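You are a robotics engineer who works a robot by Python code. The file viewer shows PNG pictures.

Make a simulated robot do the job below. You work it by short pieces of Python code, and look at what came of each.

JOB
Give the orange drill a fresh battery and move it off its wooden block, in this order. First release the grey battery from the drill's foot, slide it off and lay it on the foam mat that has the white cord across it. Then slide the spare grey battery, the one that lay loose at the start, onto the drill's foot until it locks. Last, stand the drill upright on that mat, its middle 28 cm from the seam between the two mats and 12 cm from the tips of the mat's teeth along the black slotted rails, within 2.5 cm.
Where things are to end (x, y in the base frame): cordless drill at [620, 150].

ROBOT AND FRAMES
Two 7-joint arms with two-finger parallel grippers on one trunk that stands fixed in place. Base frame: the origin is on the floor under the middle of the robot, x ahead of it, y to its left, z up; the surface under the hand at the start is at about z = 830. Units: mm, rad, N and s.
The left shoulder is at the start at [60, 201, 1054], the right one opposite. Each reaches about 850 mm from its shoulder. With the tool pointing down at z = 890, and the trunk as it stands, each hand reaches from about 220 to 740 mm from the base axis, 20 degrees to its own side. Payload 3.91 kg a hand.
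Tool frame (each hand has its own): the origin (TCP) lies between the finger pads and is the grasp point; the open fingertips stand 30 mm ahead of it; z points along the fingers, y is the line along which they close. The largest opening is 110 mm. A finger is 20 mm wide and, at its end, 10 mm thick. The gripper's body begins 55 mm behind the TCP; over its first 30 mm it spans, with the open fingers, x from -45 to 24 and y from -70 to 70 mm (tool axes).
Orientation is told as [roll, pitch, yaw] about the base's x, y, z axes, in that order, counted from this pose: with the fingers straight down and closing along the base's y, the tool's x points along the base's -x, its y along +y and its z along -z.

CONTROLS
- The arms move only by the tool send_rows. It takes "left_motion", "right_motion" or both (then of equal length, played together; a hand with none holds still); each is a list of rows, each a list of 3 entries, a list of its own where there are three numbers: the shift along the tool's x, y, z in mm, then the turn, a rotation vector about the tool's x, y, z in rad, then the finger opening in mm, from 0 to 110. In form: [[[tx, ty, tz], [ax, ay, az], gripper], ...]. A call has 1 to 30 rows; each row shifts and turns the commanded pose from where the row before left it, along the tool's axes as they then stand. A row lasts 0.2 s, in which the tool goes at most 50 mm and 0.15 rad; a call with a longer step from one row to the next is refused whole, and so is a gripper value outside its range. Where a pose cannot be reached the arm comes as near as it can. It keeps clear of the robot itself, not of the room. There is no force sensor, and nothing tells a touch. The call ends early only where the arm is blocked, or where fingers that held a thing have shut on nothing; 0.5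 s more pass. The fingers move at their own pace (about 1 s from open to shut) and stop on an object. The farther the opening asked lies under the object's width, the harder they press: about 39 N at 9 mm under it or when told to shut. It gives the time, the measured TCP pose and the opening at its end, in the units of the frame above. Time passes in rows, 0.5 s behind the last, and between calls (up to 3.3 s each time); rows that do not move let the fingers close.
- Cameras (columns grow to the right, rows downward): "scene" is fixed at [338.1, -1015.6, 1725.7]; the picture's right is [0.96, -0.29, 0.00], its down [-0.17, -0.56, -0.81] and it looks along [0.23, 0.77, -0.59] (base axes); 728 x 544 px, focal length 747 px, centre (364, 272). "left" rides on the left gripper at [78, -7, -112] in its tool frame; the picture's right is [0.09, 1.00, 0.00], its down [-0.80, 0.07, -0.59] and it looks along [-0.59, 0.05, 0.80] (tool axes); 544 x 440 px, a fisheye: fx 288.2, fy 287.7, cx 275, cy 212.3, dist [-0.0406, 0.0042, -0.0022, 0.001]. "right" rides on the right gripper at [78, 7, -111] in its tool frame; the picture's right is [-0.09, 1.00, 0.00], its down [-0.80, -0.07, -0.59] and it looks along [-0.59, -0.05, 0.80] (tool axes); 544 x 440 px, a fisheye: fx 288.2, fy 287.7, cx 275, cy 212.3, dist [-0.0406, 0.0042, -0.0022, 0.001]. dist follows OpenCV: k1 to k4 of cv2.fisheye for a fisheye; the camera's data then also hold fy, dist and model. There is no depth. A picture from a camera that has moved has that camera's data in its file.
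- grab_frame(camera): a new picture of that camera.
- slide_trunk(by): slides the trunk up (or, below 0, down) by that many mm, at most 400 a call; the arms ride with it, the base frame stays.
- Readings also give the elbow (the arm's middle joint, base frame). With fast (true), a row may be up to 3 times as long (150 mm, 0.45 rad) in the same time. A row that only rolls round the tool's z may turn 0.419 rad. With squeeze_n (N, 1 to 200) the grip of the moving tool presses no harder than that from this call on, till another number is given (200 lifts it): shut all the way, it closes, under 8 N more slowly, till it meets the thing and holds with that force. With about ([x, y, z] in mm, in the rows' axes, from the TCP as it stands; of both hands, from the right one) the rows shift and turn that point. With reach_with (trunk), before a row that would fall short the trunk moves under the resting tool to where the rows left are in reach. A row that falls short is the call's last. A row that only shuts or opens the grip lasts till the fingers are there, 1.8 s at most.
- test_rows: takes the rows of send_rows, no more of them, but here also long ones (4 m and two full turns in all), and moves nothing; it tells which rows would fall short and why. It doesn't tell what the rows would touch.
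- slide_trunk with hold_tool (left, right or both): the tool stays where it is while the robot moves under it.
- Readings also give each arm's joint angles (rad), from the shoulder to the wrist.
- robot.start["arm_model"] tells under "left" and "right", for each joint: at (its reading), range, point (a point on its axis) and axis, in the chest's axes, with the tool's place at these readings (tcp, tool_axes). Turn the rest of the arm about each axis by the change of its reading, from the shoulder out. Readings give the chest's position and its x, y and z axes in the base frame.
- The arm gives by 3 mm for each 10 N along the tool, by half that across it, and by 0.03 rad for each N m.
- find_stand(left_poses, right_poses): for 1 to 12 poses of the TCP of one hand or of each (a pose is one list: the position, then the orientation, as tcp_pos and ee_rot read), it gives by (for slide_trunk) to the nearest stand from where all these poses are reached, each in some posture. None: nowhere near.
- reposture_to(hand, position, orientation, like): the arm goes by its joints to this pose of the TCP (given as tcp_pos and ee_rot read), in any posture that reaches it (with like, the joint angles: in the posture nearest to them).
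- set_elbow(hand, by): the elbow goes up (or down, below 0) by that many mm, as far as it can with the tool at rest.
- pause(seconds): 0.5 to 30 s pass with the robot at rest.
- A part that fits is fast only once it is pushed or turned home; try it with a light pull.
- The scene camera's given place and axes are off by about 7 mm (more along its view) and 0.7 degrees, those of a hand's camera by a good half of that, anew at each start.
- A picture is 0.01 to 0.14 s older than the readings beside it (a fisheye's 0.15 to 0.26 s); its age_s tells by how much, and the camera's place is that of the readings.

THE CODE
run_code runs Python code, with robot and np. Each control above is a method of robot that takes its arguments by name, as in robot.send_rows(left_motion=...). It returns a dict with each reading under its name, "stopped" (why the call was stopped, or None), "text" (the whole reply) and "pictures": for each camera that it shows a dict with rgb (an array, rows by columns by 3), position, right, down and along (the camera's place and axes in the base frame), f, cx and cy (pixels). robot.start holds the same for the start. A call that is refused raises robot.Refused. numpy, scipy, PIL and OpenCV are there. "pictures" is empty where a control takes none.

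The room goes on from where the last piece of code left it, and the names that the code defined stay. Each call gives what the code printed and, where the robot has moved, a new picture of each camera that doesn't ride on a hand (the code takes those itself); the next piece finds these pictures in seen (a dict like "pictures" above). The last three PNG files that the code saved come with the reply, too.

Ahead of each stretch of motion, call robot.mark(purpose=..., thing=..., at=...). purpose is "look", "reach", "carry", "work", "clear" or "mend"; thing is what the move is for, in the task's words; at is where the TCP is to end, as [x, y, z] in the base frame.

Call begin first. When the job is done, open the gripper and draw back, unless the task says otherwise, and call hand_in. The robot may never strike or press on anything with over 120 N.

Request:
begin()

```text
The code runs in /workdir/runs/start0.
time: 0.0
left_tcp_pos: [340.3, 162.1, 1271.2]
left_ee_rot: [-0.001, 0.001, 0.002]
left_opening: 109.8
left_joint angles: [-0.581, 0.072, -0.005, 1.354, -0.309, 1.897, 0.504]
left_elbow: [80.6, 304.0, 1375.2]
right_tcp_pos: [412.4, -168.8, 1202.0]
right_ee_rot: [0.0, 0.004, 0.0]
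right_opening: 110.0
right_joint angles: [-0.503, 0.211, -0.119, 1.389, -0.3, 1.674, 0.375]
right_elbow: [118.5, -285.4, 1377.2]
trunk travel left (down, up): [-498.0, 92.0]
chest position: [1.4, 0.4, 1053.5]
chest axes: [[1.0, 0.0004, -0.0013], [-0.0004, 1.0, 0.0], [0.0013, 0.0, 1.0]]
at 0 s; pictures: scene
```

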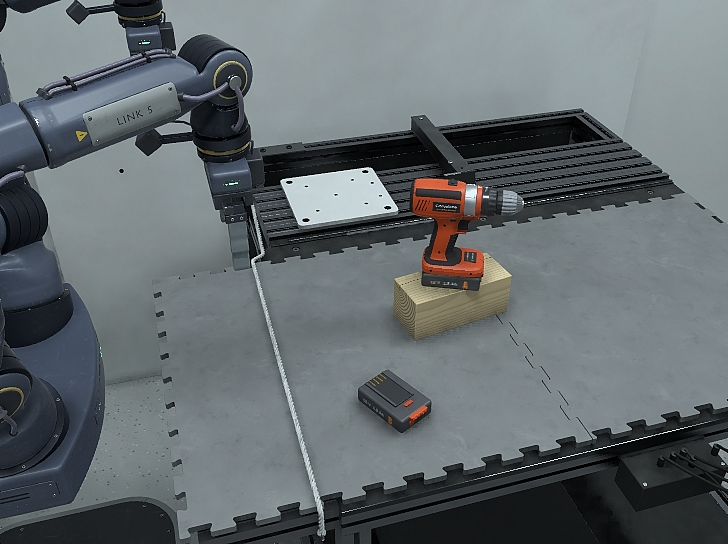

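```python
import cv2, json
from PIL import Image
print(robot.start.keys())
print(robot.start['arm_model'])
P={}
for c in ['scene','left','right']:
    r=robot.grab_frame(camera=c)
    P[c]=r['pictures'][c]
    print({k:v for k,v in P[c].items() if k!='rgb'})
def crop(p,box,s,name):
    im=Image.fromarray(p['rgb'] if isinstance(p,dict) else p).crop(box)
    im=im.resize((int(im.width*s),int(im.height*s)),Image.LANCZOS); im.save(name)
crop(P['scene'],(340,160,560,450),4,'a.png')
crop(P['left'],(0,0,544,440),2,'b.png')
crop(P['right'],(0,0,544,440),2,'c.png')
```

```text
dict_keys(['stopped', 'text', 'time', 'left_tcp_pos', 'left_ee_rot', 'left_opening', 'left_joint angles', 'left_elbow', 'right_tcp_pos', 'right_ee_rot', 'right_opening', 'right_joint angles', 'right_elbow', 'trunk travel left (down, up)', 'chest position', 'chest axes', 'pictures', 'arm_model'])
{'left': {'at': [-0.58172, 0.07138, -0.00524, 1.3542, -0.30857, 1.89717, 0.50405], 'range': [[-2.25147, 2.25147], [-1.46608, 2.05949], [-2.56563, 2.56563], [0.03491, 2.6529], [-2.86234, 2.86234], [-2.00713, 2.00713], [-3.00197, 3.00197]], 'point': [[58.9, 146.2, -150.9], [58.7, 201.4, 0.3], [64.6, 232.3, 96.7], [78.4, 304.5, 321.6], [161.2, 258.9, 353.7], [337.1, 161.9, 422.0], [337.2, 161.9, 352.0]], 'axis': [[-0.0012, 0.3429, 0.9394], [0.5499, 0.7848, -0.2858], [-0.0584, -0.3052, -0.9505], [0.5455, 0.7877, -0.2864], [-0.8291, 0.4571, -0.322], [0.4825, 0.8759, 0.0013], [-0.0018, -0.0004, 1.0]], 'slides': [False, False, False, False, False, False, False], 'tcp': [337.4, 162.0, 217.0], 'tool_axes': [[-1.0, -0.0006, -0.0018], [-0.0006, 1.0, 0.0004], [0.0018, 0.0004, -1.0]]}, 'right': {'at': [-0.50353, 0.21066, -0.11816, 1.38998, -0.30002, 1.6736, 0.37472], 'range': [[-2.25147, 2.25147], [-1.46608, 2.05949], [-2.56563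, 2.56563], [0.03491, 2.6529], [-2.86234, 2.86234], [-2.00713, 2.00713], [-3.00197, 3.00197]], 'point': [[58.9, -146.2, -150.9], [58.7, -201.4, 0.3], [77.1, -225.8, 97.0], [120.2, -282.8, 322.6], [212.6, -246.4, 332.9], [408.9, -169.1, 355.0], [409.0, -169.1, 285.0]], 'axis': [[0.0012, 0.3429, -0.9394], [-0.4829, 0.8228, 0.2998], [0.1819, -0.2406, 0.9534], [-0.3786, 0.8777, 0.2937], [0.9255, 0.3643, 0.1041], [-0.3663, 0.9305, -0.0002], [0.0014, 0.0003, -1.0]], 'slides': [False, False, False, False, False, False, False], 'tcp': [409.2, -169.0, 150.0], 'tool_axes': [[-1.0, -0.0003, -0.0014], [-0.0003, 1.0, 0.0003], [0.0014, 0.0003, -1.0]]}}
{'position': array([  338.1, -1015.6,  1725.7]), 'right': array([ 0.9577, -0.2876,  0.    ]), 'down': array([-0.1697, -0.565 , -0.8075]), 'along': array([ 0.2322,  0.7734, -0.5899]), 'f': 747.3, 'cx': 364.0, 'cy': 272.0, 'age_s': 0.024}
{'position': array([ 260.1,  156.2, 1380.7]), 'right': array([-8.90e-02,  9.96e-01, -4.00e-04]), 'down': array([0.8016, 0.072 , 0.5935]), 'along': array([ 0.5912,  0.0525, -0.8048]), 'f': 288.2, 'cx': 275.0, 'cy': 212.3, 'fy': 287.7, 'dist': array([-0.0406,  0.0042, -0.0022,  0.001 ]), 'model': 'fisheye', 'age_s': 0.193}
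{'position': array([ 334.8, -161.2, 1314.4]), 'right': array([8.670e-02, 9.963e-01, 8.000e-04]), 'down': array([ 0.8022, -0.0704,  0.5929]), 'along': array([ 0.5907, -0.0507, -0.8053]), 'f': 288.2, 'cx': 275.0, 'cy': 212.3, 'fy': 287.7, 'dist': array([-0.0406,  0.0042, -0.0022,  0.001 ]), 'model': 'fisheye', 'age_s': 0.181}
at 0 s; pictures: a.png, b.png, c.png
```

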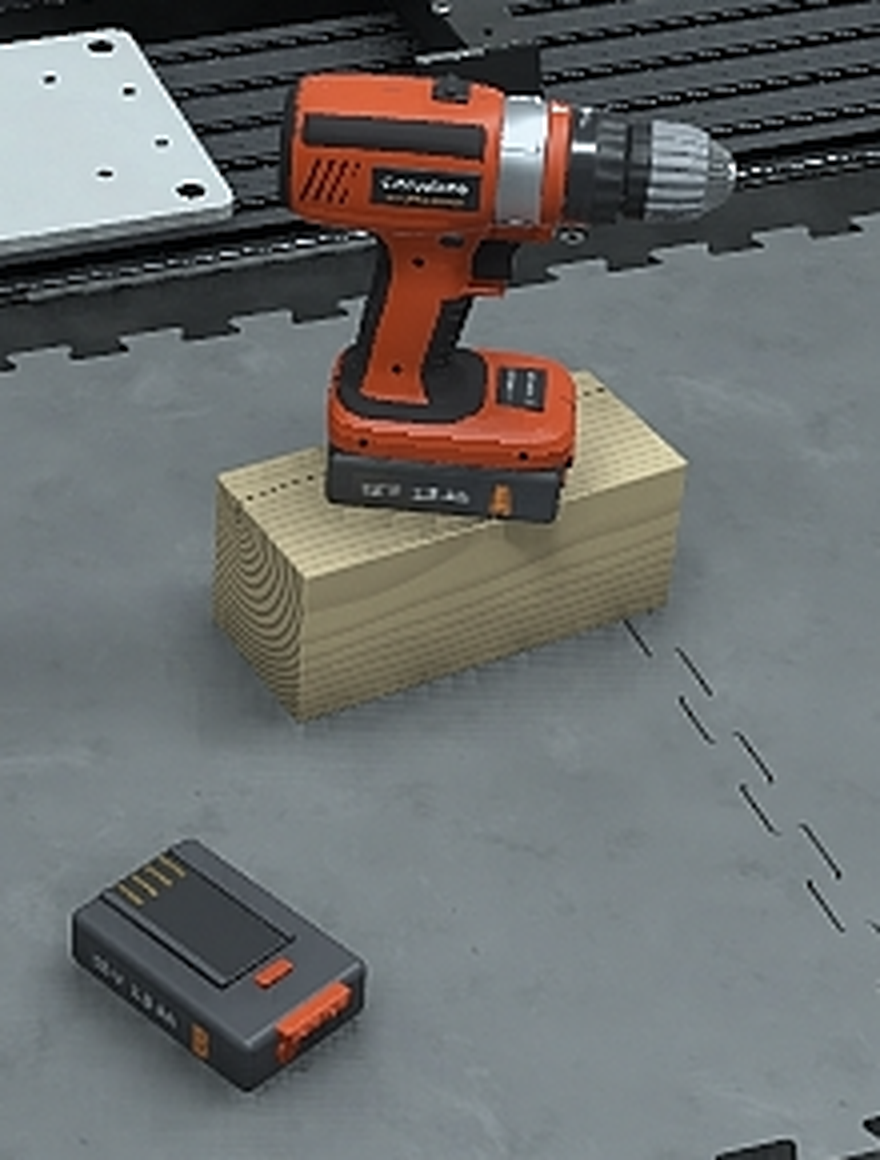

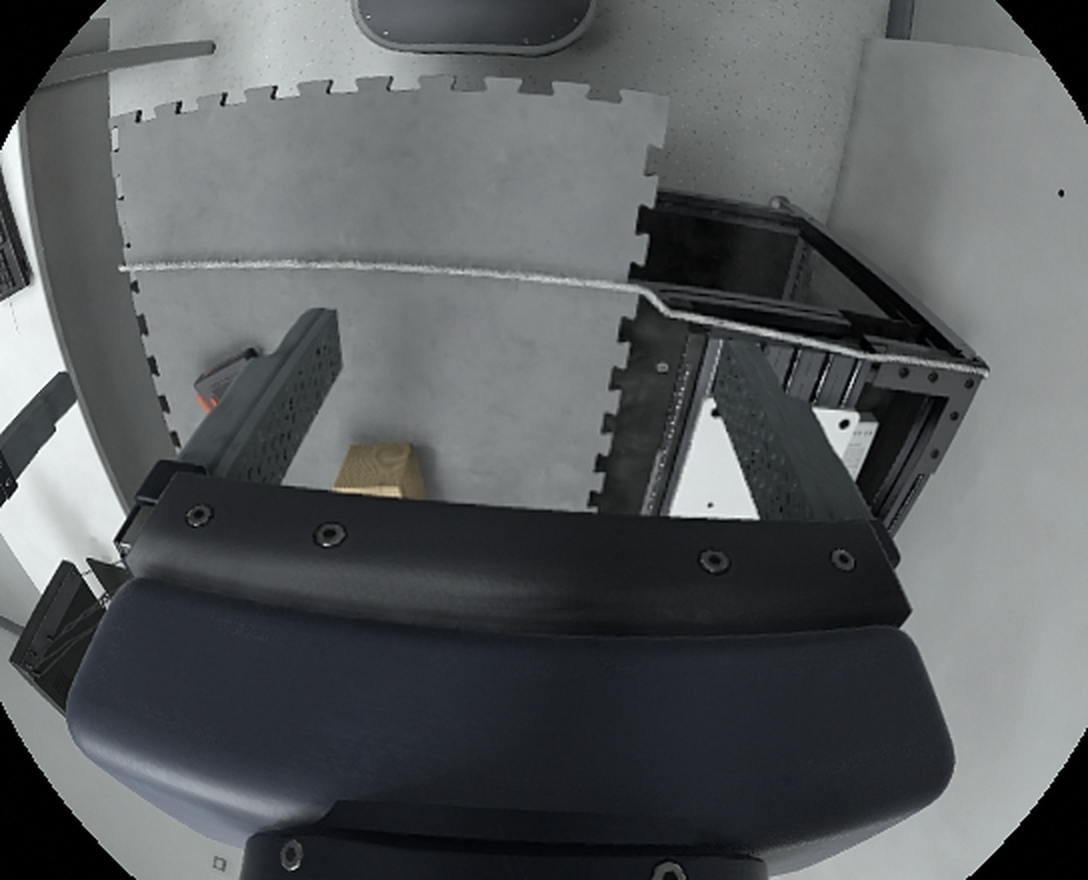

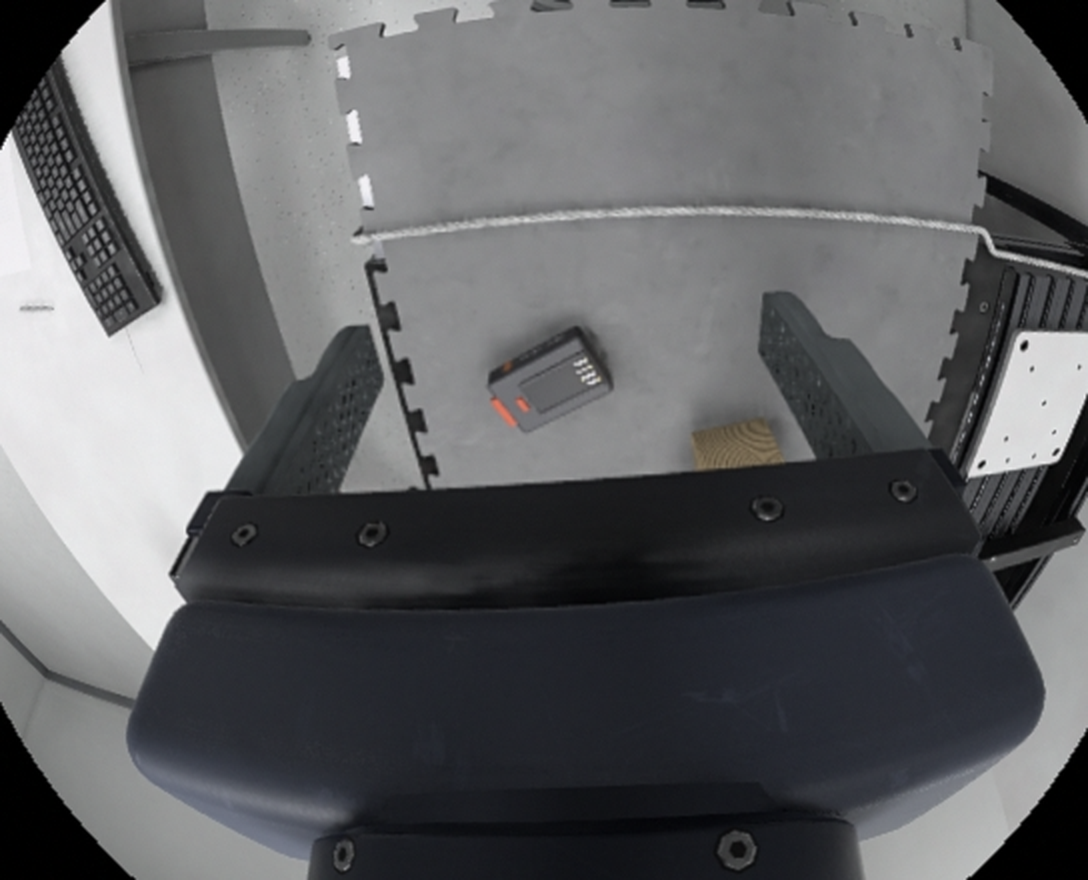

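```python
from scipy.spatial.transform import Rotation as Ro
from scipy.optimize import least_squares
np.set_printoptions(precision=3,suppress=True)
def Rc(p):
    R=np.array([p['right'],p['down'],p['along']]).T
    u,s,vt=np.linalg.svd(R); return u@vt
def ray(p,u,v):
    if p.get('model')=='fisheye':
        x=(u-p['cx'])/p['f']; y=(v-p['cy'])/p['fy']; td=np.hypot(x,y); k=p['dist']; t=td
        for i in range(20):
            t=t-(t*(1+k[0]*t**2+k[1]*t**4+k[2]*t**6+k[3]*t**8)-td)/(1+3*k[0]*t**2+5*k[1]*t**4+7*k[2]*t**6+9*k[3]*t**8)
        d=np.array([np.sin(t)*x/max(td,1e-9),np.sin(t)*y/max(td,1e-9),np.cos(t)])
    else:
        d=np.array([(u-p['cx'])/p['f'],(v-p['cy'])/p['f'],1]); d/=np.linalg.norm(d)
    return np.array(p['position'],float),Rc(p)@d
def proj(p,X):
    X=np.atleast_2d(X); c=(X-p['position'])@Rc(p)
    if p.get('model')=='fisheye':
        r=np.hypot(c[:,0],c[:,1]); t=np.arctan2(r,c[:,2]); k=p['dist']
        td=t*(1+k[0]*t**2+k[1]*t**4+k[2]*t**6+k[3]*t**8)
        return np.c_[p['cx']+p['f']*td*c[:,0]/r,p['cy']+p['fy']*td*c[:,1]/r]
    return np.c_[p['cx']+p['f']*c[:,0]/c[:,2],p['cy']+p['f']*c[:,1]/c[:,2]]
def onz(p,u,v,z):
    o,d=ray(p,u,v); return o+d*(z-o[2])/d[2]
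def tri(*obs):
    A=np.zeros((3,3));b=np.zeros(3);L=[]
    for p,u,v in obs:
        o,d=ray(p,u,v); M=np.eye(3)-np.outer(d,d);A+=M;b+=M@o;L.append((o,M))
    X=np.linalg.solve(A,b); return X,[round(float(np.linalg.norm(M@(X-o))),1) for o,M in L]
def avg(cam,n=8):
    ps=[robot.grab_frame(camera=cam)['pictures'][cam] for i in range(n)]
    p=dict(ps[-1]); p['rgb']=np.mean([q['rgb'].astype(float) for q in ps],0).round().astype(np.uint8); return p
from PIL import ImageDraw
def cropg(p,box,s,name,step=10,gain=1.0,pts=None,lines=None,gamma=1.0):
    a=p['rgb'].astype(float); a=255*(np.clip(a*gain/255,0,1))**gamma
    im=Image.fromarray(a.astype(np.uint8)).crop(box)
    im=im.resize((int(im.width*s),int(im.height*s)),Image.BICUBIC); d=ImageDraw.Draw(im)
    T=lambda q:((q[0]-box[0]+.5)*s,(q[1]-box[1]+.5)*s)
    if step:
        for x in range(-(-box[0]//step)*step,box[2],step):
            X=T((x,0))[0]; d.line([X,0,X,8],fill='yellow'); d.text((X+2,8),str(x),fill='yellow')
            for y in range(-(-box[1]//step)*step,box[3],step):
                Y=T((0,y))[1]; d.point([(X,Y),(X+1,Y),(X,Y+1),(X-1,Y),(X,Y-1)],fill='yellow')
        for y in range(-(-box[1]//step)*step,box[3],step):
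            Y=T((0,y))[1]; d.line([0,Y,8,Y],fill='yellow'); d.text((10,Y-4),str(y),fill='yellow')
    if pts is not None:
        for q in pts:
            X,Y=T(q); d.ellipse([X-3,Y-3,X+3,Y+3],outline='cyan')
    if lines is not None:
        for l in lines:
            d.line([T(q) for q in l],fill='lime')
    im.save(name)
S0=P['scene']
cropg(S0,(350,360,440,440),12,'a.png',gamma=.8)
cropg(S0,(385,165,535,345),6.5,'b.png',gamma=.8)
cropg(P['right'],(235,153,315,225),13,'c.png',gamma=.8)
print(robot.grab_frame(camera='scene')['text'])
```

```text
taken
at 0 s; pictures: a.png, b.png, c.png
```

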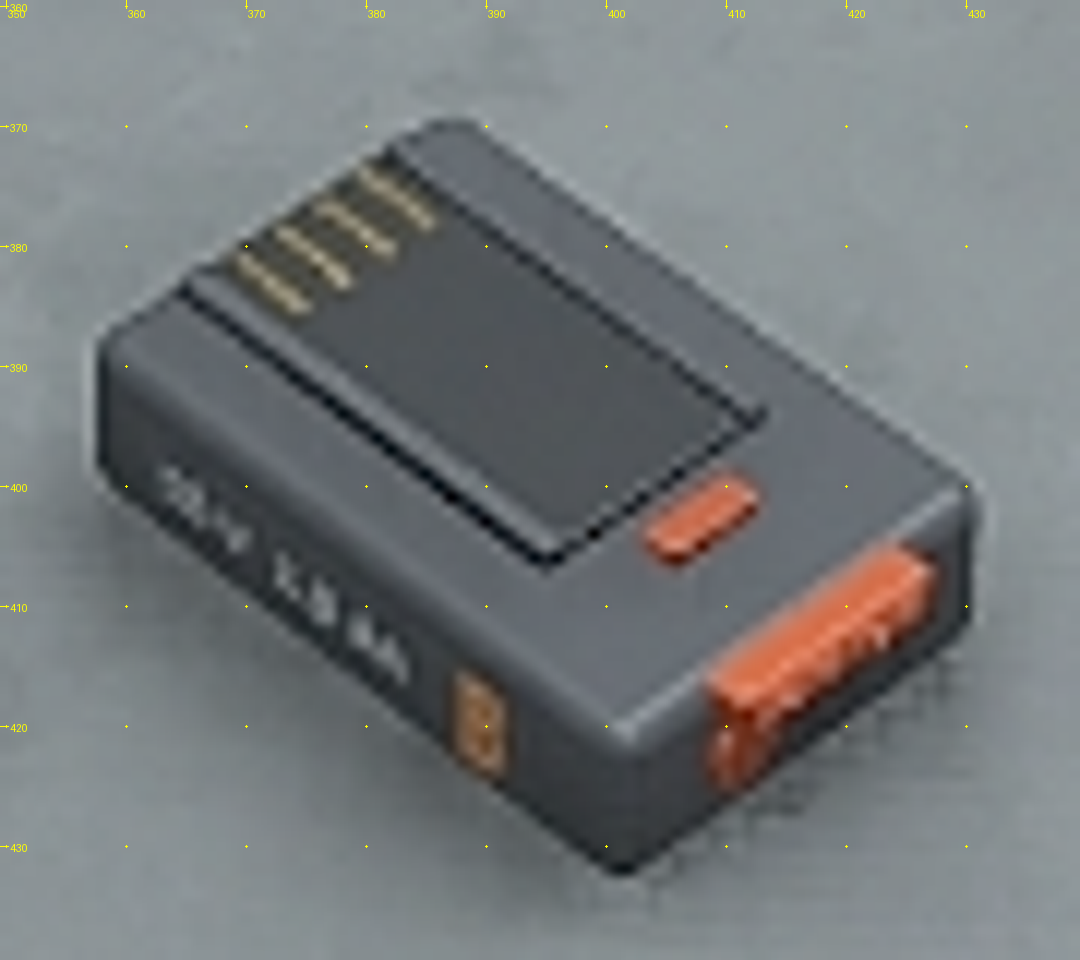

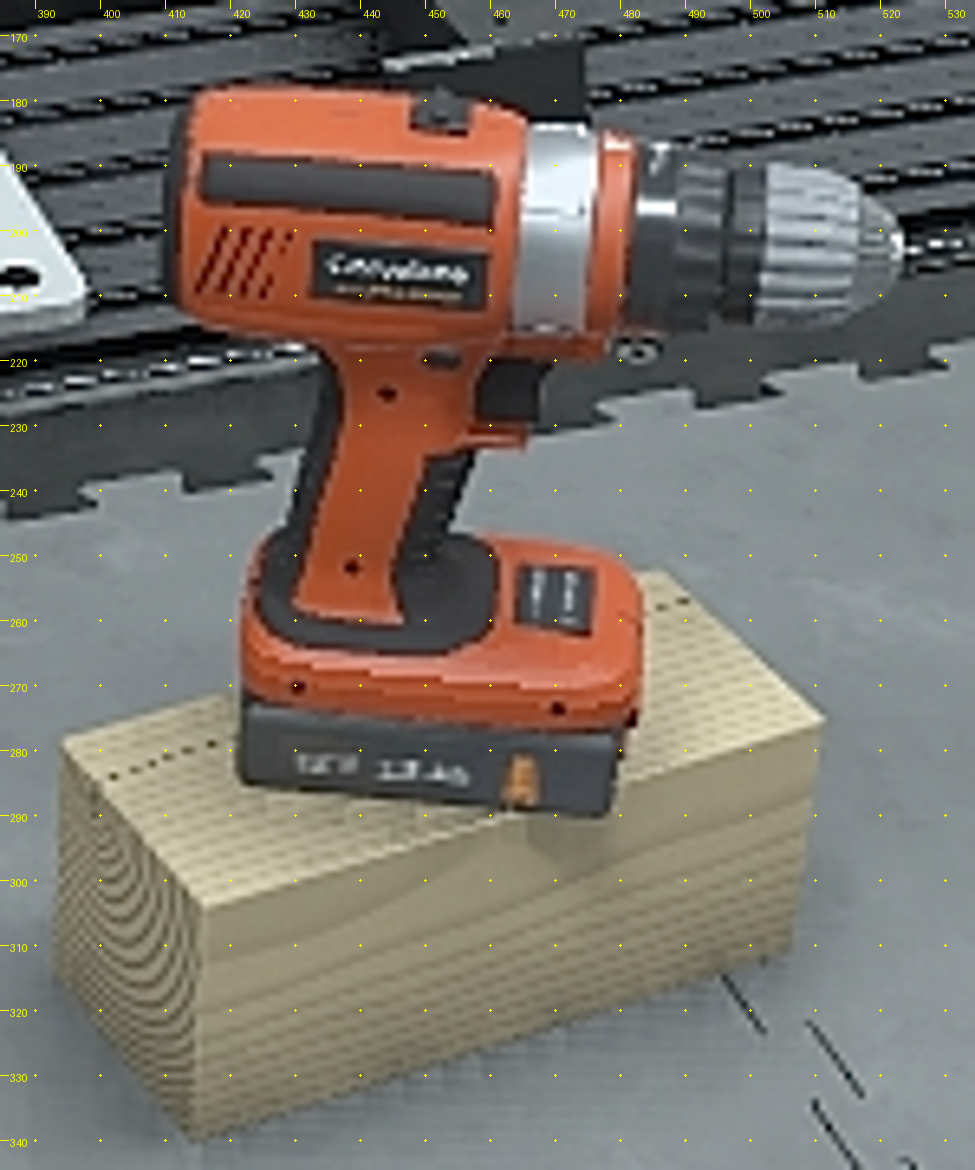

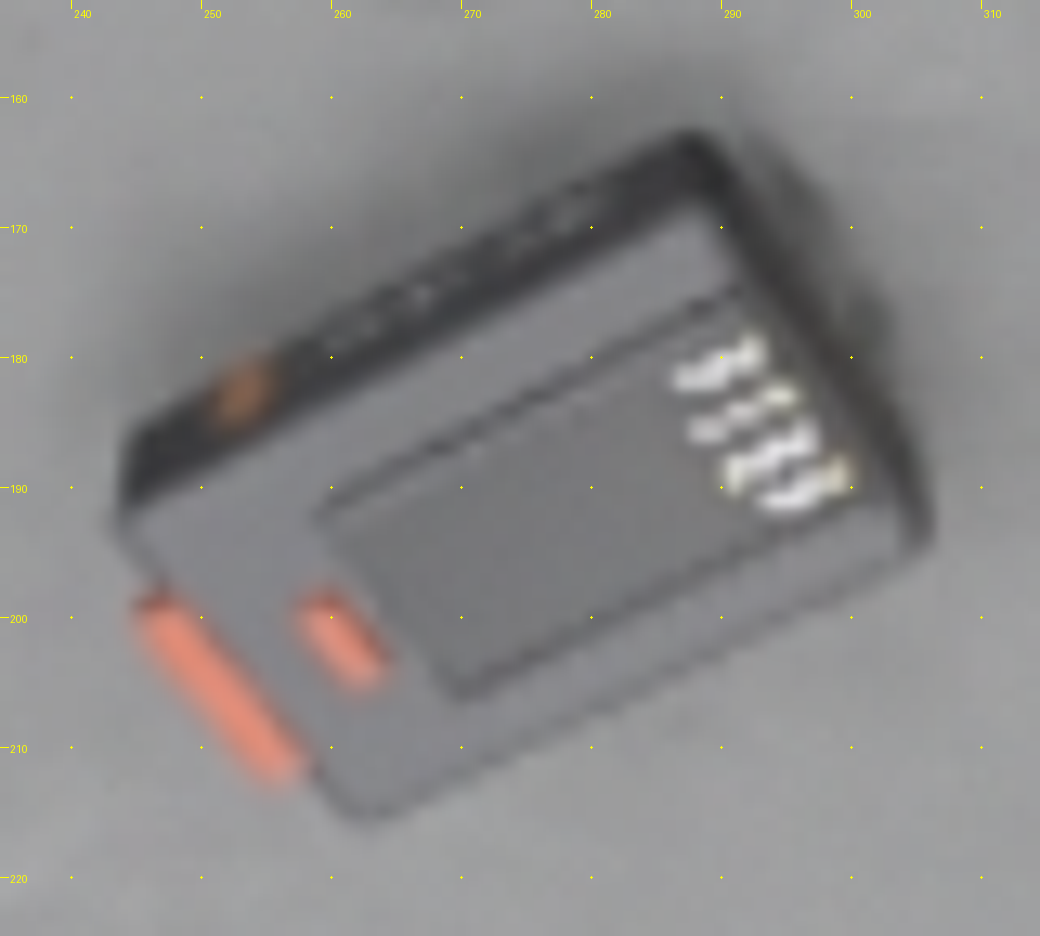

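```python
R0=P['right'];L0=P['left']
print('latch',tri((S0,408,402),(R0,261,202)))
print('btn',tri((S0,418,411.3),(R0,251.3,206)))
print('top rear near',tri((S0,358,388),(R0,288.5,168)))
print('top front near',tri((S0,401,421.5),(R0,243,192.5)))
print('top front far',tri((S0,431,400),(R0,262,216.5)))
print('top rear far',tri((S0,387,368.5),(R0,305.5,195.5)))
print('bot rear near',tri((S0,357.5,398.5),(R0,288,162)))
print('bot front near',tri((S0,401,433),(R0,244,185.5)))
print('rail corner',tri((S0,395,405.5),(R0,259,192.5)),tri((S0,413.5,393.5),(R0,270,206.5)))
print('block')
for uv in [(414.5,340),(392.5,315),(506,311)]: print(onz(S0,*uv,830))
for z in [900,910,920]:
  print(z,[onz(S0,*uv,z) for uv in [(416,304),(394,278),(511,275),(486,252.5)]])
print('block corner',tri((S0,414.5,340),(R0,346.5,217),(L0,175.5,222)),tri((S0,392.5,315),(R0,383.5,209),(L0,206,222.5)))
for z in [905,910,915]:
  print('batt',z,onz(S0,421.5,285,z),onz(S0,478.5,290.5,z))
cropg(R0,(330,195,410,245),12,'a.png'); cropg(L0,(155,210,225,260),12,'b.png')
cropg(S0,(140,90,728,544),2.4,'c.png',step=50)
```

```text
latch (array([ 653.361, -216.876,  840.268]), [1.2, 1.2])
btn (array([ 663.167, -237.999,  837.29 ]), [1.3, 1.3])
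top rear near (array([ 585.807, -157.412,  833.921]), [0.6, 0.6])
top front near (array([ 630.114, -250.149,  836.394]), [1.2, 1.2])
top front far (array([ 692.508, -219.548,  836.129]), [1.3, 1.3])
top rear far (array([ 647.223, -127.98 ,  836.3  ]), [1.9, 1.9])
bot rear near (array([ 584.997, -157.377,  809.54 ]), [0.8, 0.8])
bot front near (array([ 630.542, -250.524,  809.483]), [0.9, 0.9])
rail corner (array([ 630.686, -218.194,  840.279]), [1.2, 1.2]) (array([ 668.334, -200.081,  838.159]), [0.3, 0.3])
block
[718.184 -67.046 830.   ]
[702.622  11.741 830.   ]
[912.542 -38.857 830.   ]
900 [array([723.654, -51.485, 900.   ]), array([710.953,  32.869, 900.   ]), array([922.676, -20.933, 900.   ]), array([908.568,  60.239, 900.   ])]
910 [array([718.985, -63.161, 910.   ]), array([706.438,  20.172, 910.   ]), array([915.596, -32.979, 910.   ]), array([901.659,  47.209, 910.   ])]
920 [array([714.316, -74.838, 920.   ]), array([701.922,   7.474, 920.   ]), array([908.516, -45.025, 920.   ]), array([894.75,  34.18, 920.  ])]
block corner (array([720.307, -51.225, 824.958]), [7.5, 13.6, 8.4]) (array([706.539,  31.298, 826.706]), [10.4, 15.3, 9.6])
batt 905 [749.787  -8.106 905.   ] [842.396 -53.041 905.   ]
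batt 910 [747.279 -14.244 910.   ] [839.324 -58.905 910.   ]
batt 915 [744.771 -20.382 915.   ] [836.251 -64.769 915.   ]
at 0 s; pictures: a.png, b.png, c.png
```

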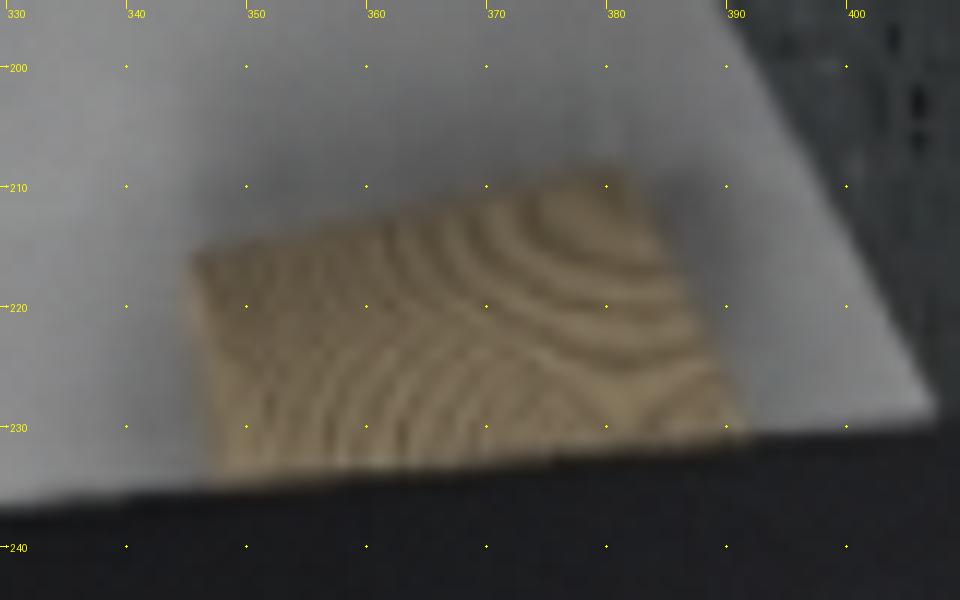

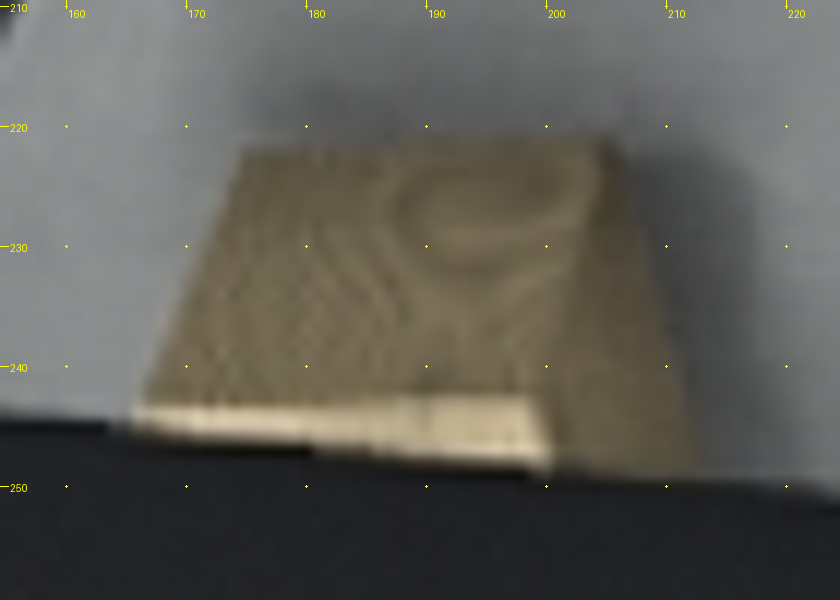

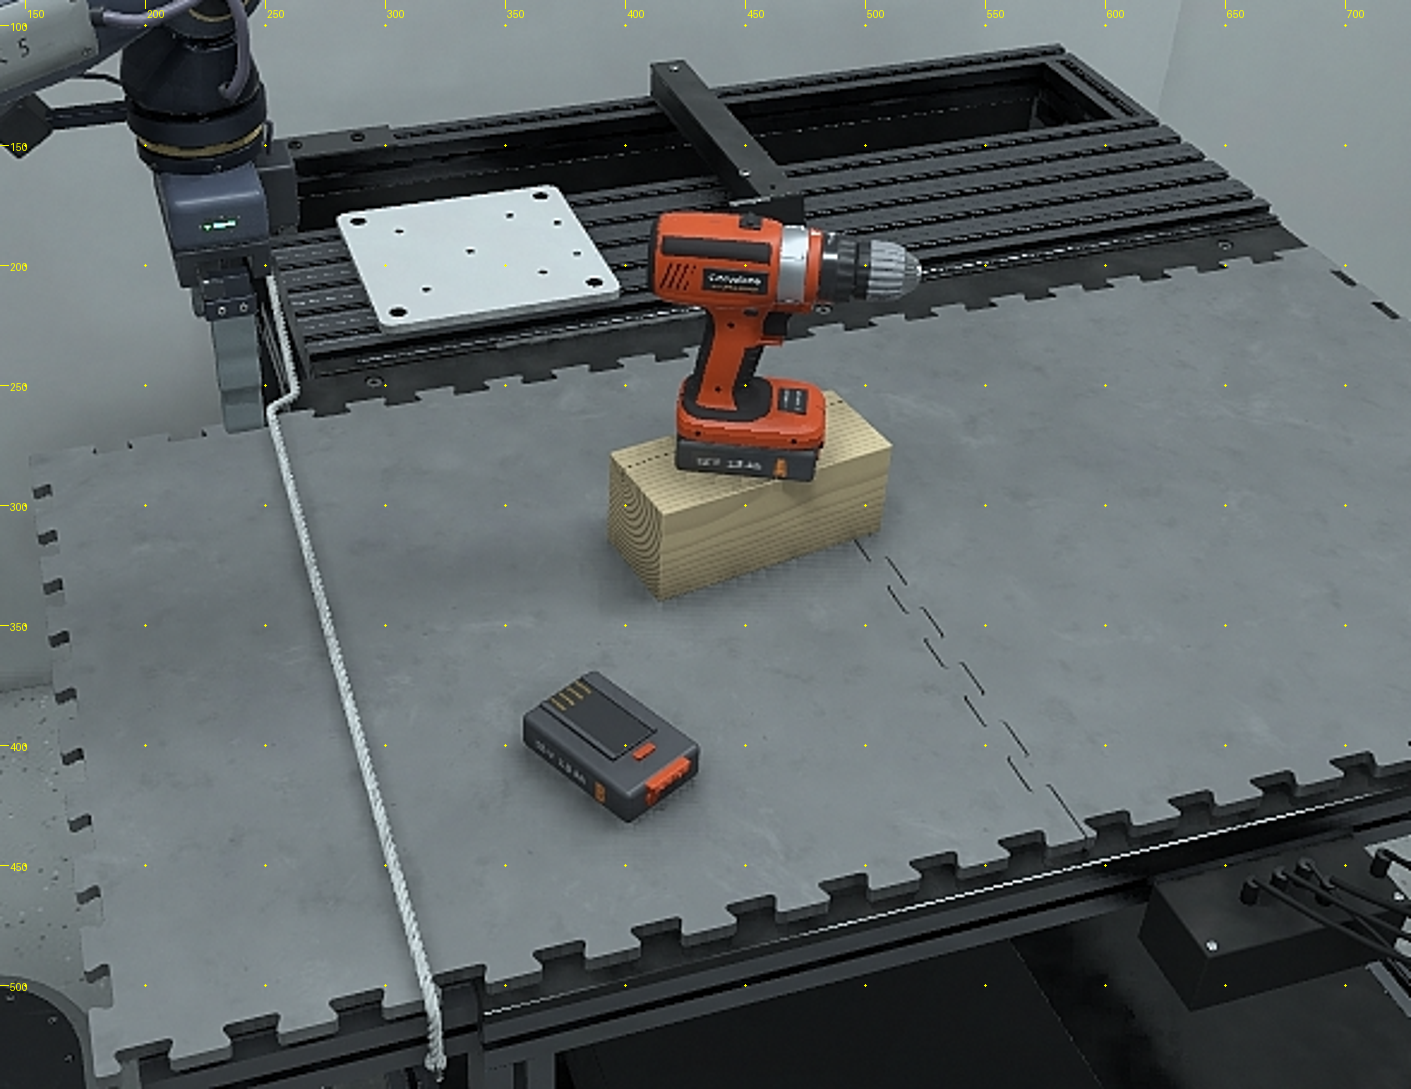

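```python
def topdown(p,z,x0=200,x1=1000,y0=-450,y1=550,res=1.0):
    xs=np.arange(x0,x1,res); ys=np.arange(y1,y0,-res)
    X,Y=np.meshgrid(xs,ys); uv=proj(p,np.c_[X.ravel(),Y.ravel(),np.full(X.size,z)]).astype(np.float32)
    return cv2.remap(p['rgb'],uv[:,0].reshape(X.shape),uv[:,1].reshape(X.shape),cv2.INTER_CUBIC)
S0=avg('scene',6);L0=avg('left',6);R0=avg('right',6)
print(np.abs(S0['rgb'].astype(int)-P['scene']['rgb']).mean())
for n,p in zip('abc',(S0,L0,R0)):
    cropg({'rgb':topdown(p,830)},(0,0,800,1000),1.3,n+'.png',step=50)
```

```text
0.6151228520254256
at 0 s; pictures: a.png, b.png, c.png
```

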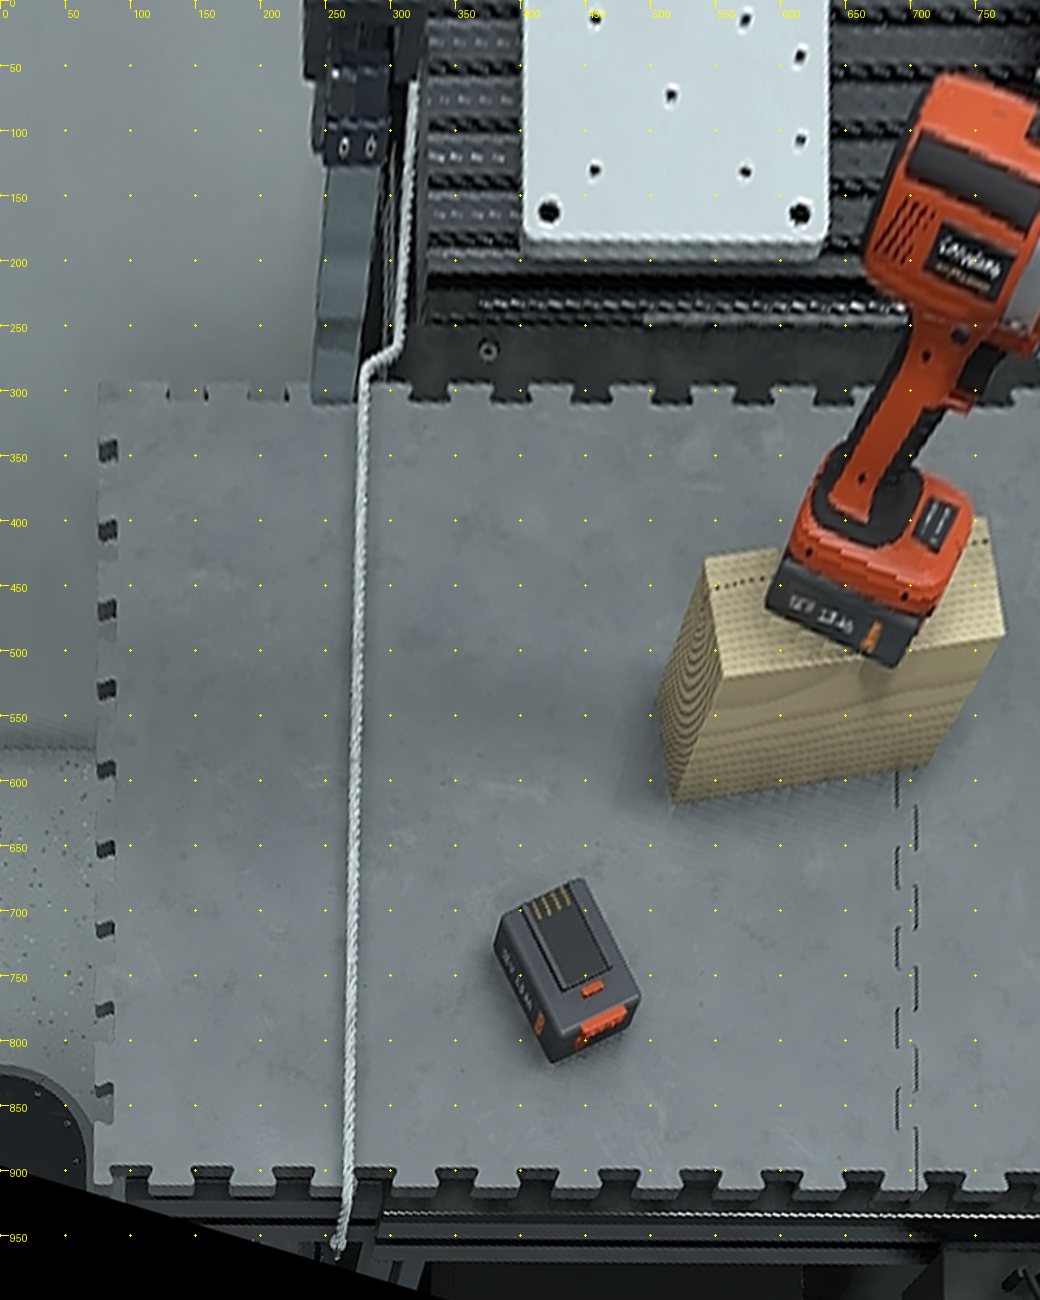

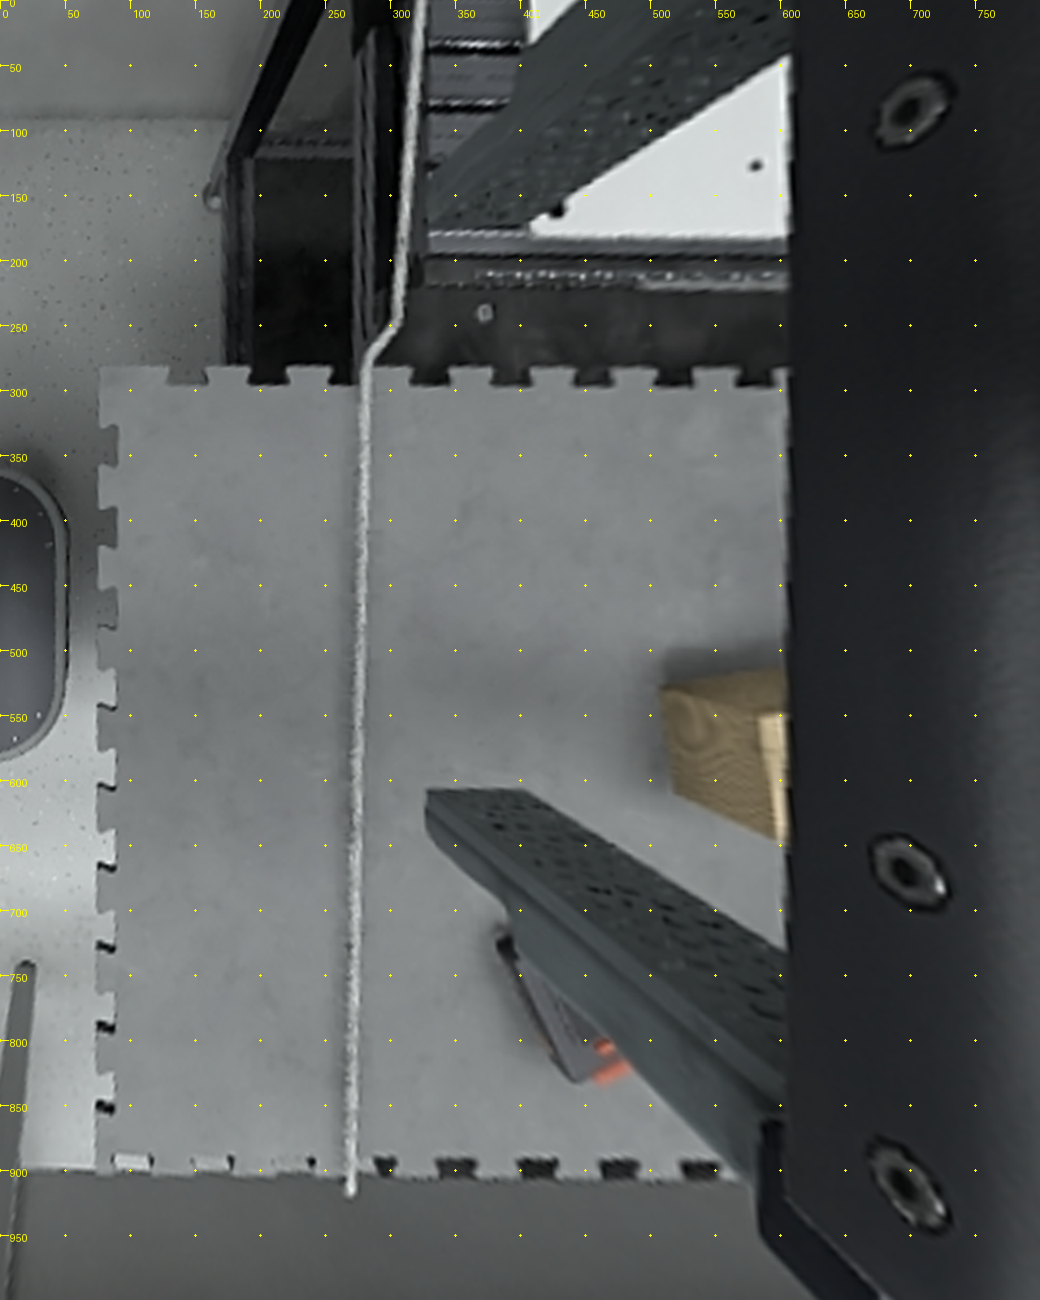

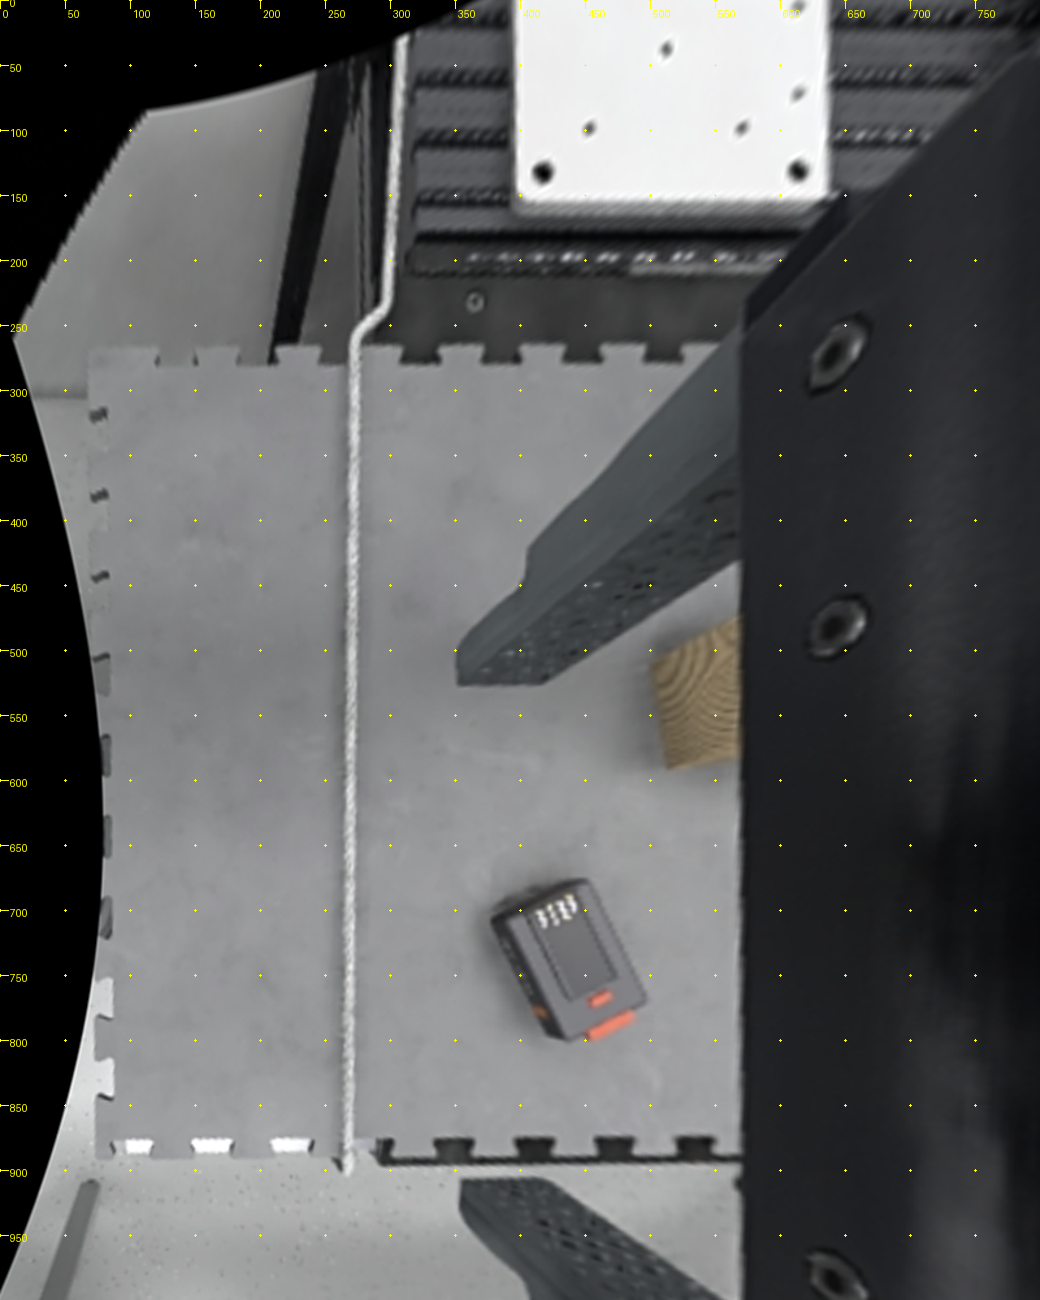

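```python
MOUNT={'left':dict(position=np.array([78,-7,-112.]),right=[0.0872,0.9962,0],down=[-0.8016,0.0701,-0.5935],along=[-0.5912,0.0517,0.8048]),
       'right':dict(position=np.array([78,7,-111.]),right=[-0.0872,0.9962,0],down=[-0.8016,-0.0701,-0.5935],along=[-0.5912,-0.0517,0.8048])}
def toolcam(p,h):
    q=dict(p); q.update(MOUNT[h]); return q
def fingerlines(op):
    return [np.array([[10,s*op/2,-30],[10,s*op/2,30],[-10,s*op/2,30],[-10,s*op/2,-30]]) for s in(-1,1)]
ims=[]
for h,p in(('left',L0),('right',R0)):
    q=toolcam(p,h); ls=[proj(q,l) for l in fingerlines(110)]
    print(h,ls)
    cropg(p,(110,135,210,235),7,'t1.png',lines=ls,gamma=.6); cropg(p,(340,135,440,235),7,'t2.png',lines=ls,gamma=.6)
    Image.fromarray(np.hstack([np.array(Image.open('t1.png')),np.array(Image.open('t2.png'))])).save(h+'.png')
import os; os.remove('t1.png'); os.remove('t2.png')
cropg(S0,(110,20,290,280),5,'c.png',gamma=.7)
```

```text
left [array([[138.492, 218.593],
       [179.02 , 153.236],
       [181.632, 183.583],
       [148.001, 254.607]]), array([[409.445, 236.812],
       [371.783, 168.325],
       [363.586, 196.967],
       [393.372, 269.604]])]
right [array([[139.763, 238.391],
       [177.731, 169.137],
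       [186.01 , 197.871],
       [156.035, 271.194]]), array([[412.389, 220.148],
       [371.486, 153.988],
       [368.814, 184.448],
       [402.685, 256.199]])]
at 0 s; pictures: left.png, right.png, c.png
```

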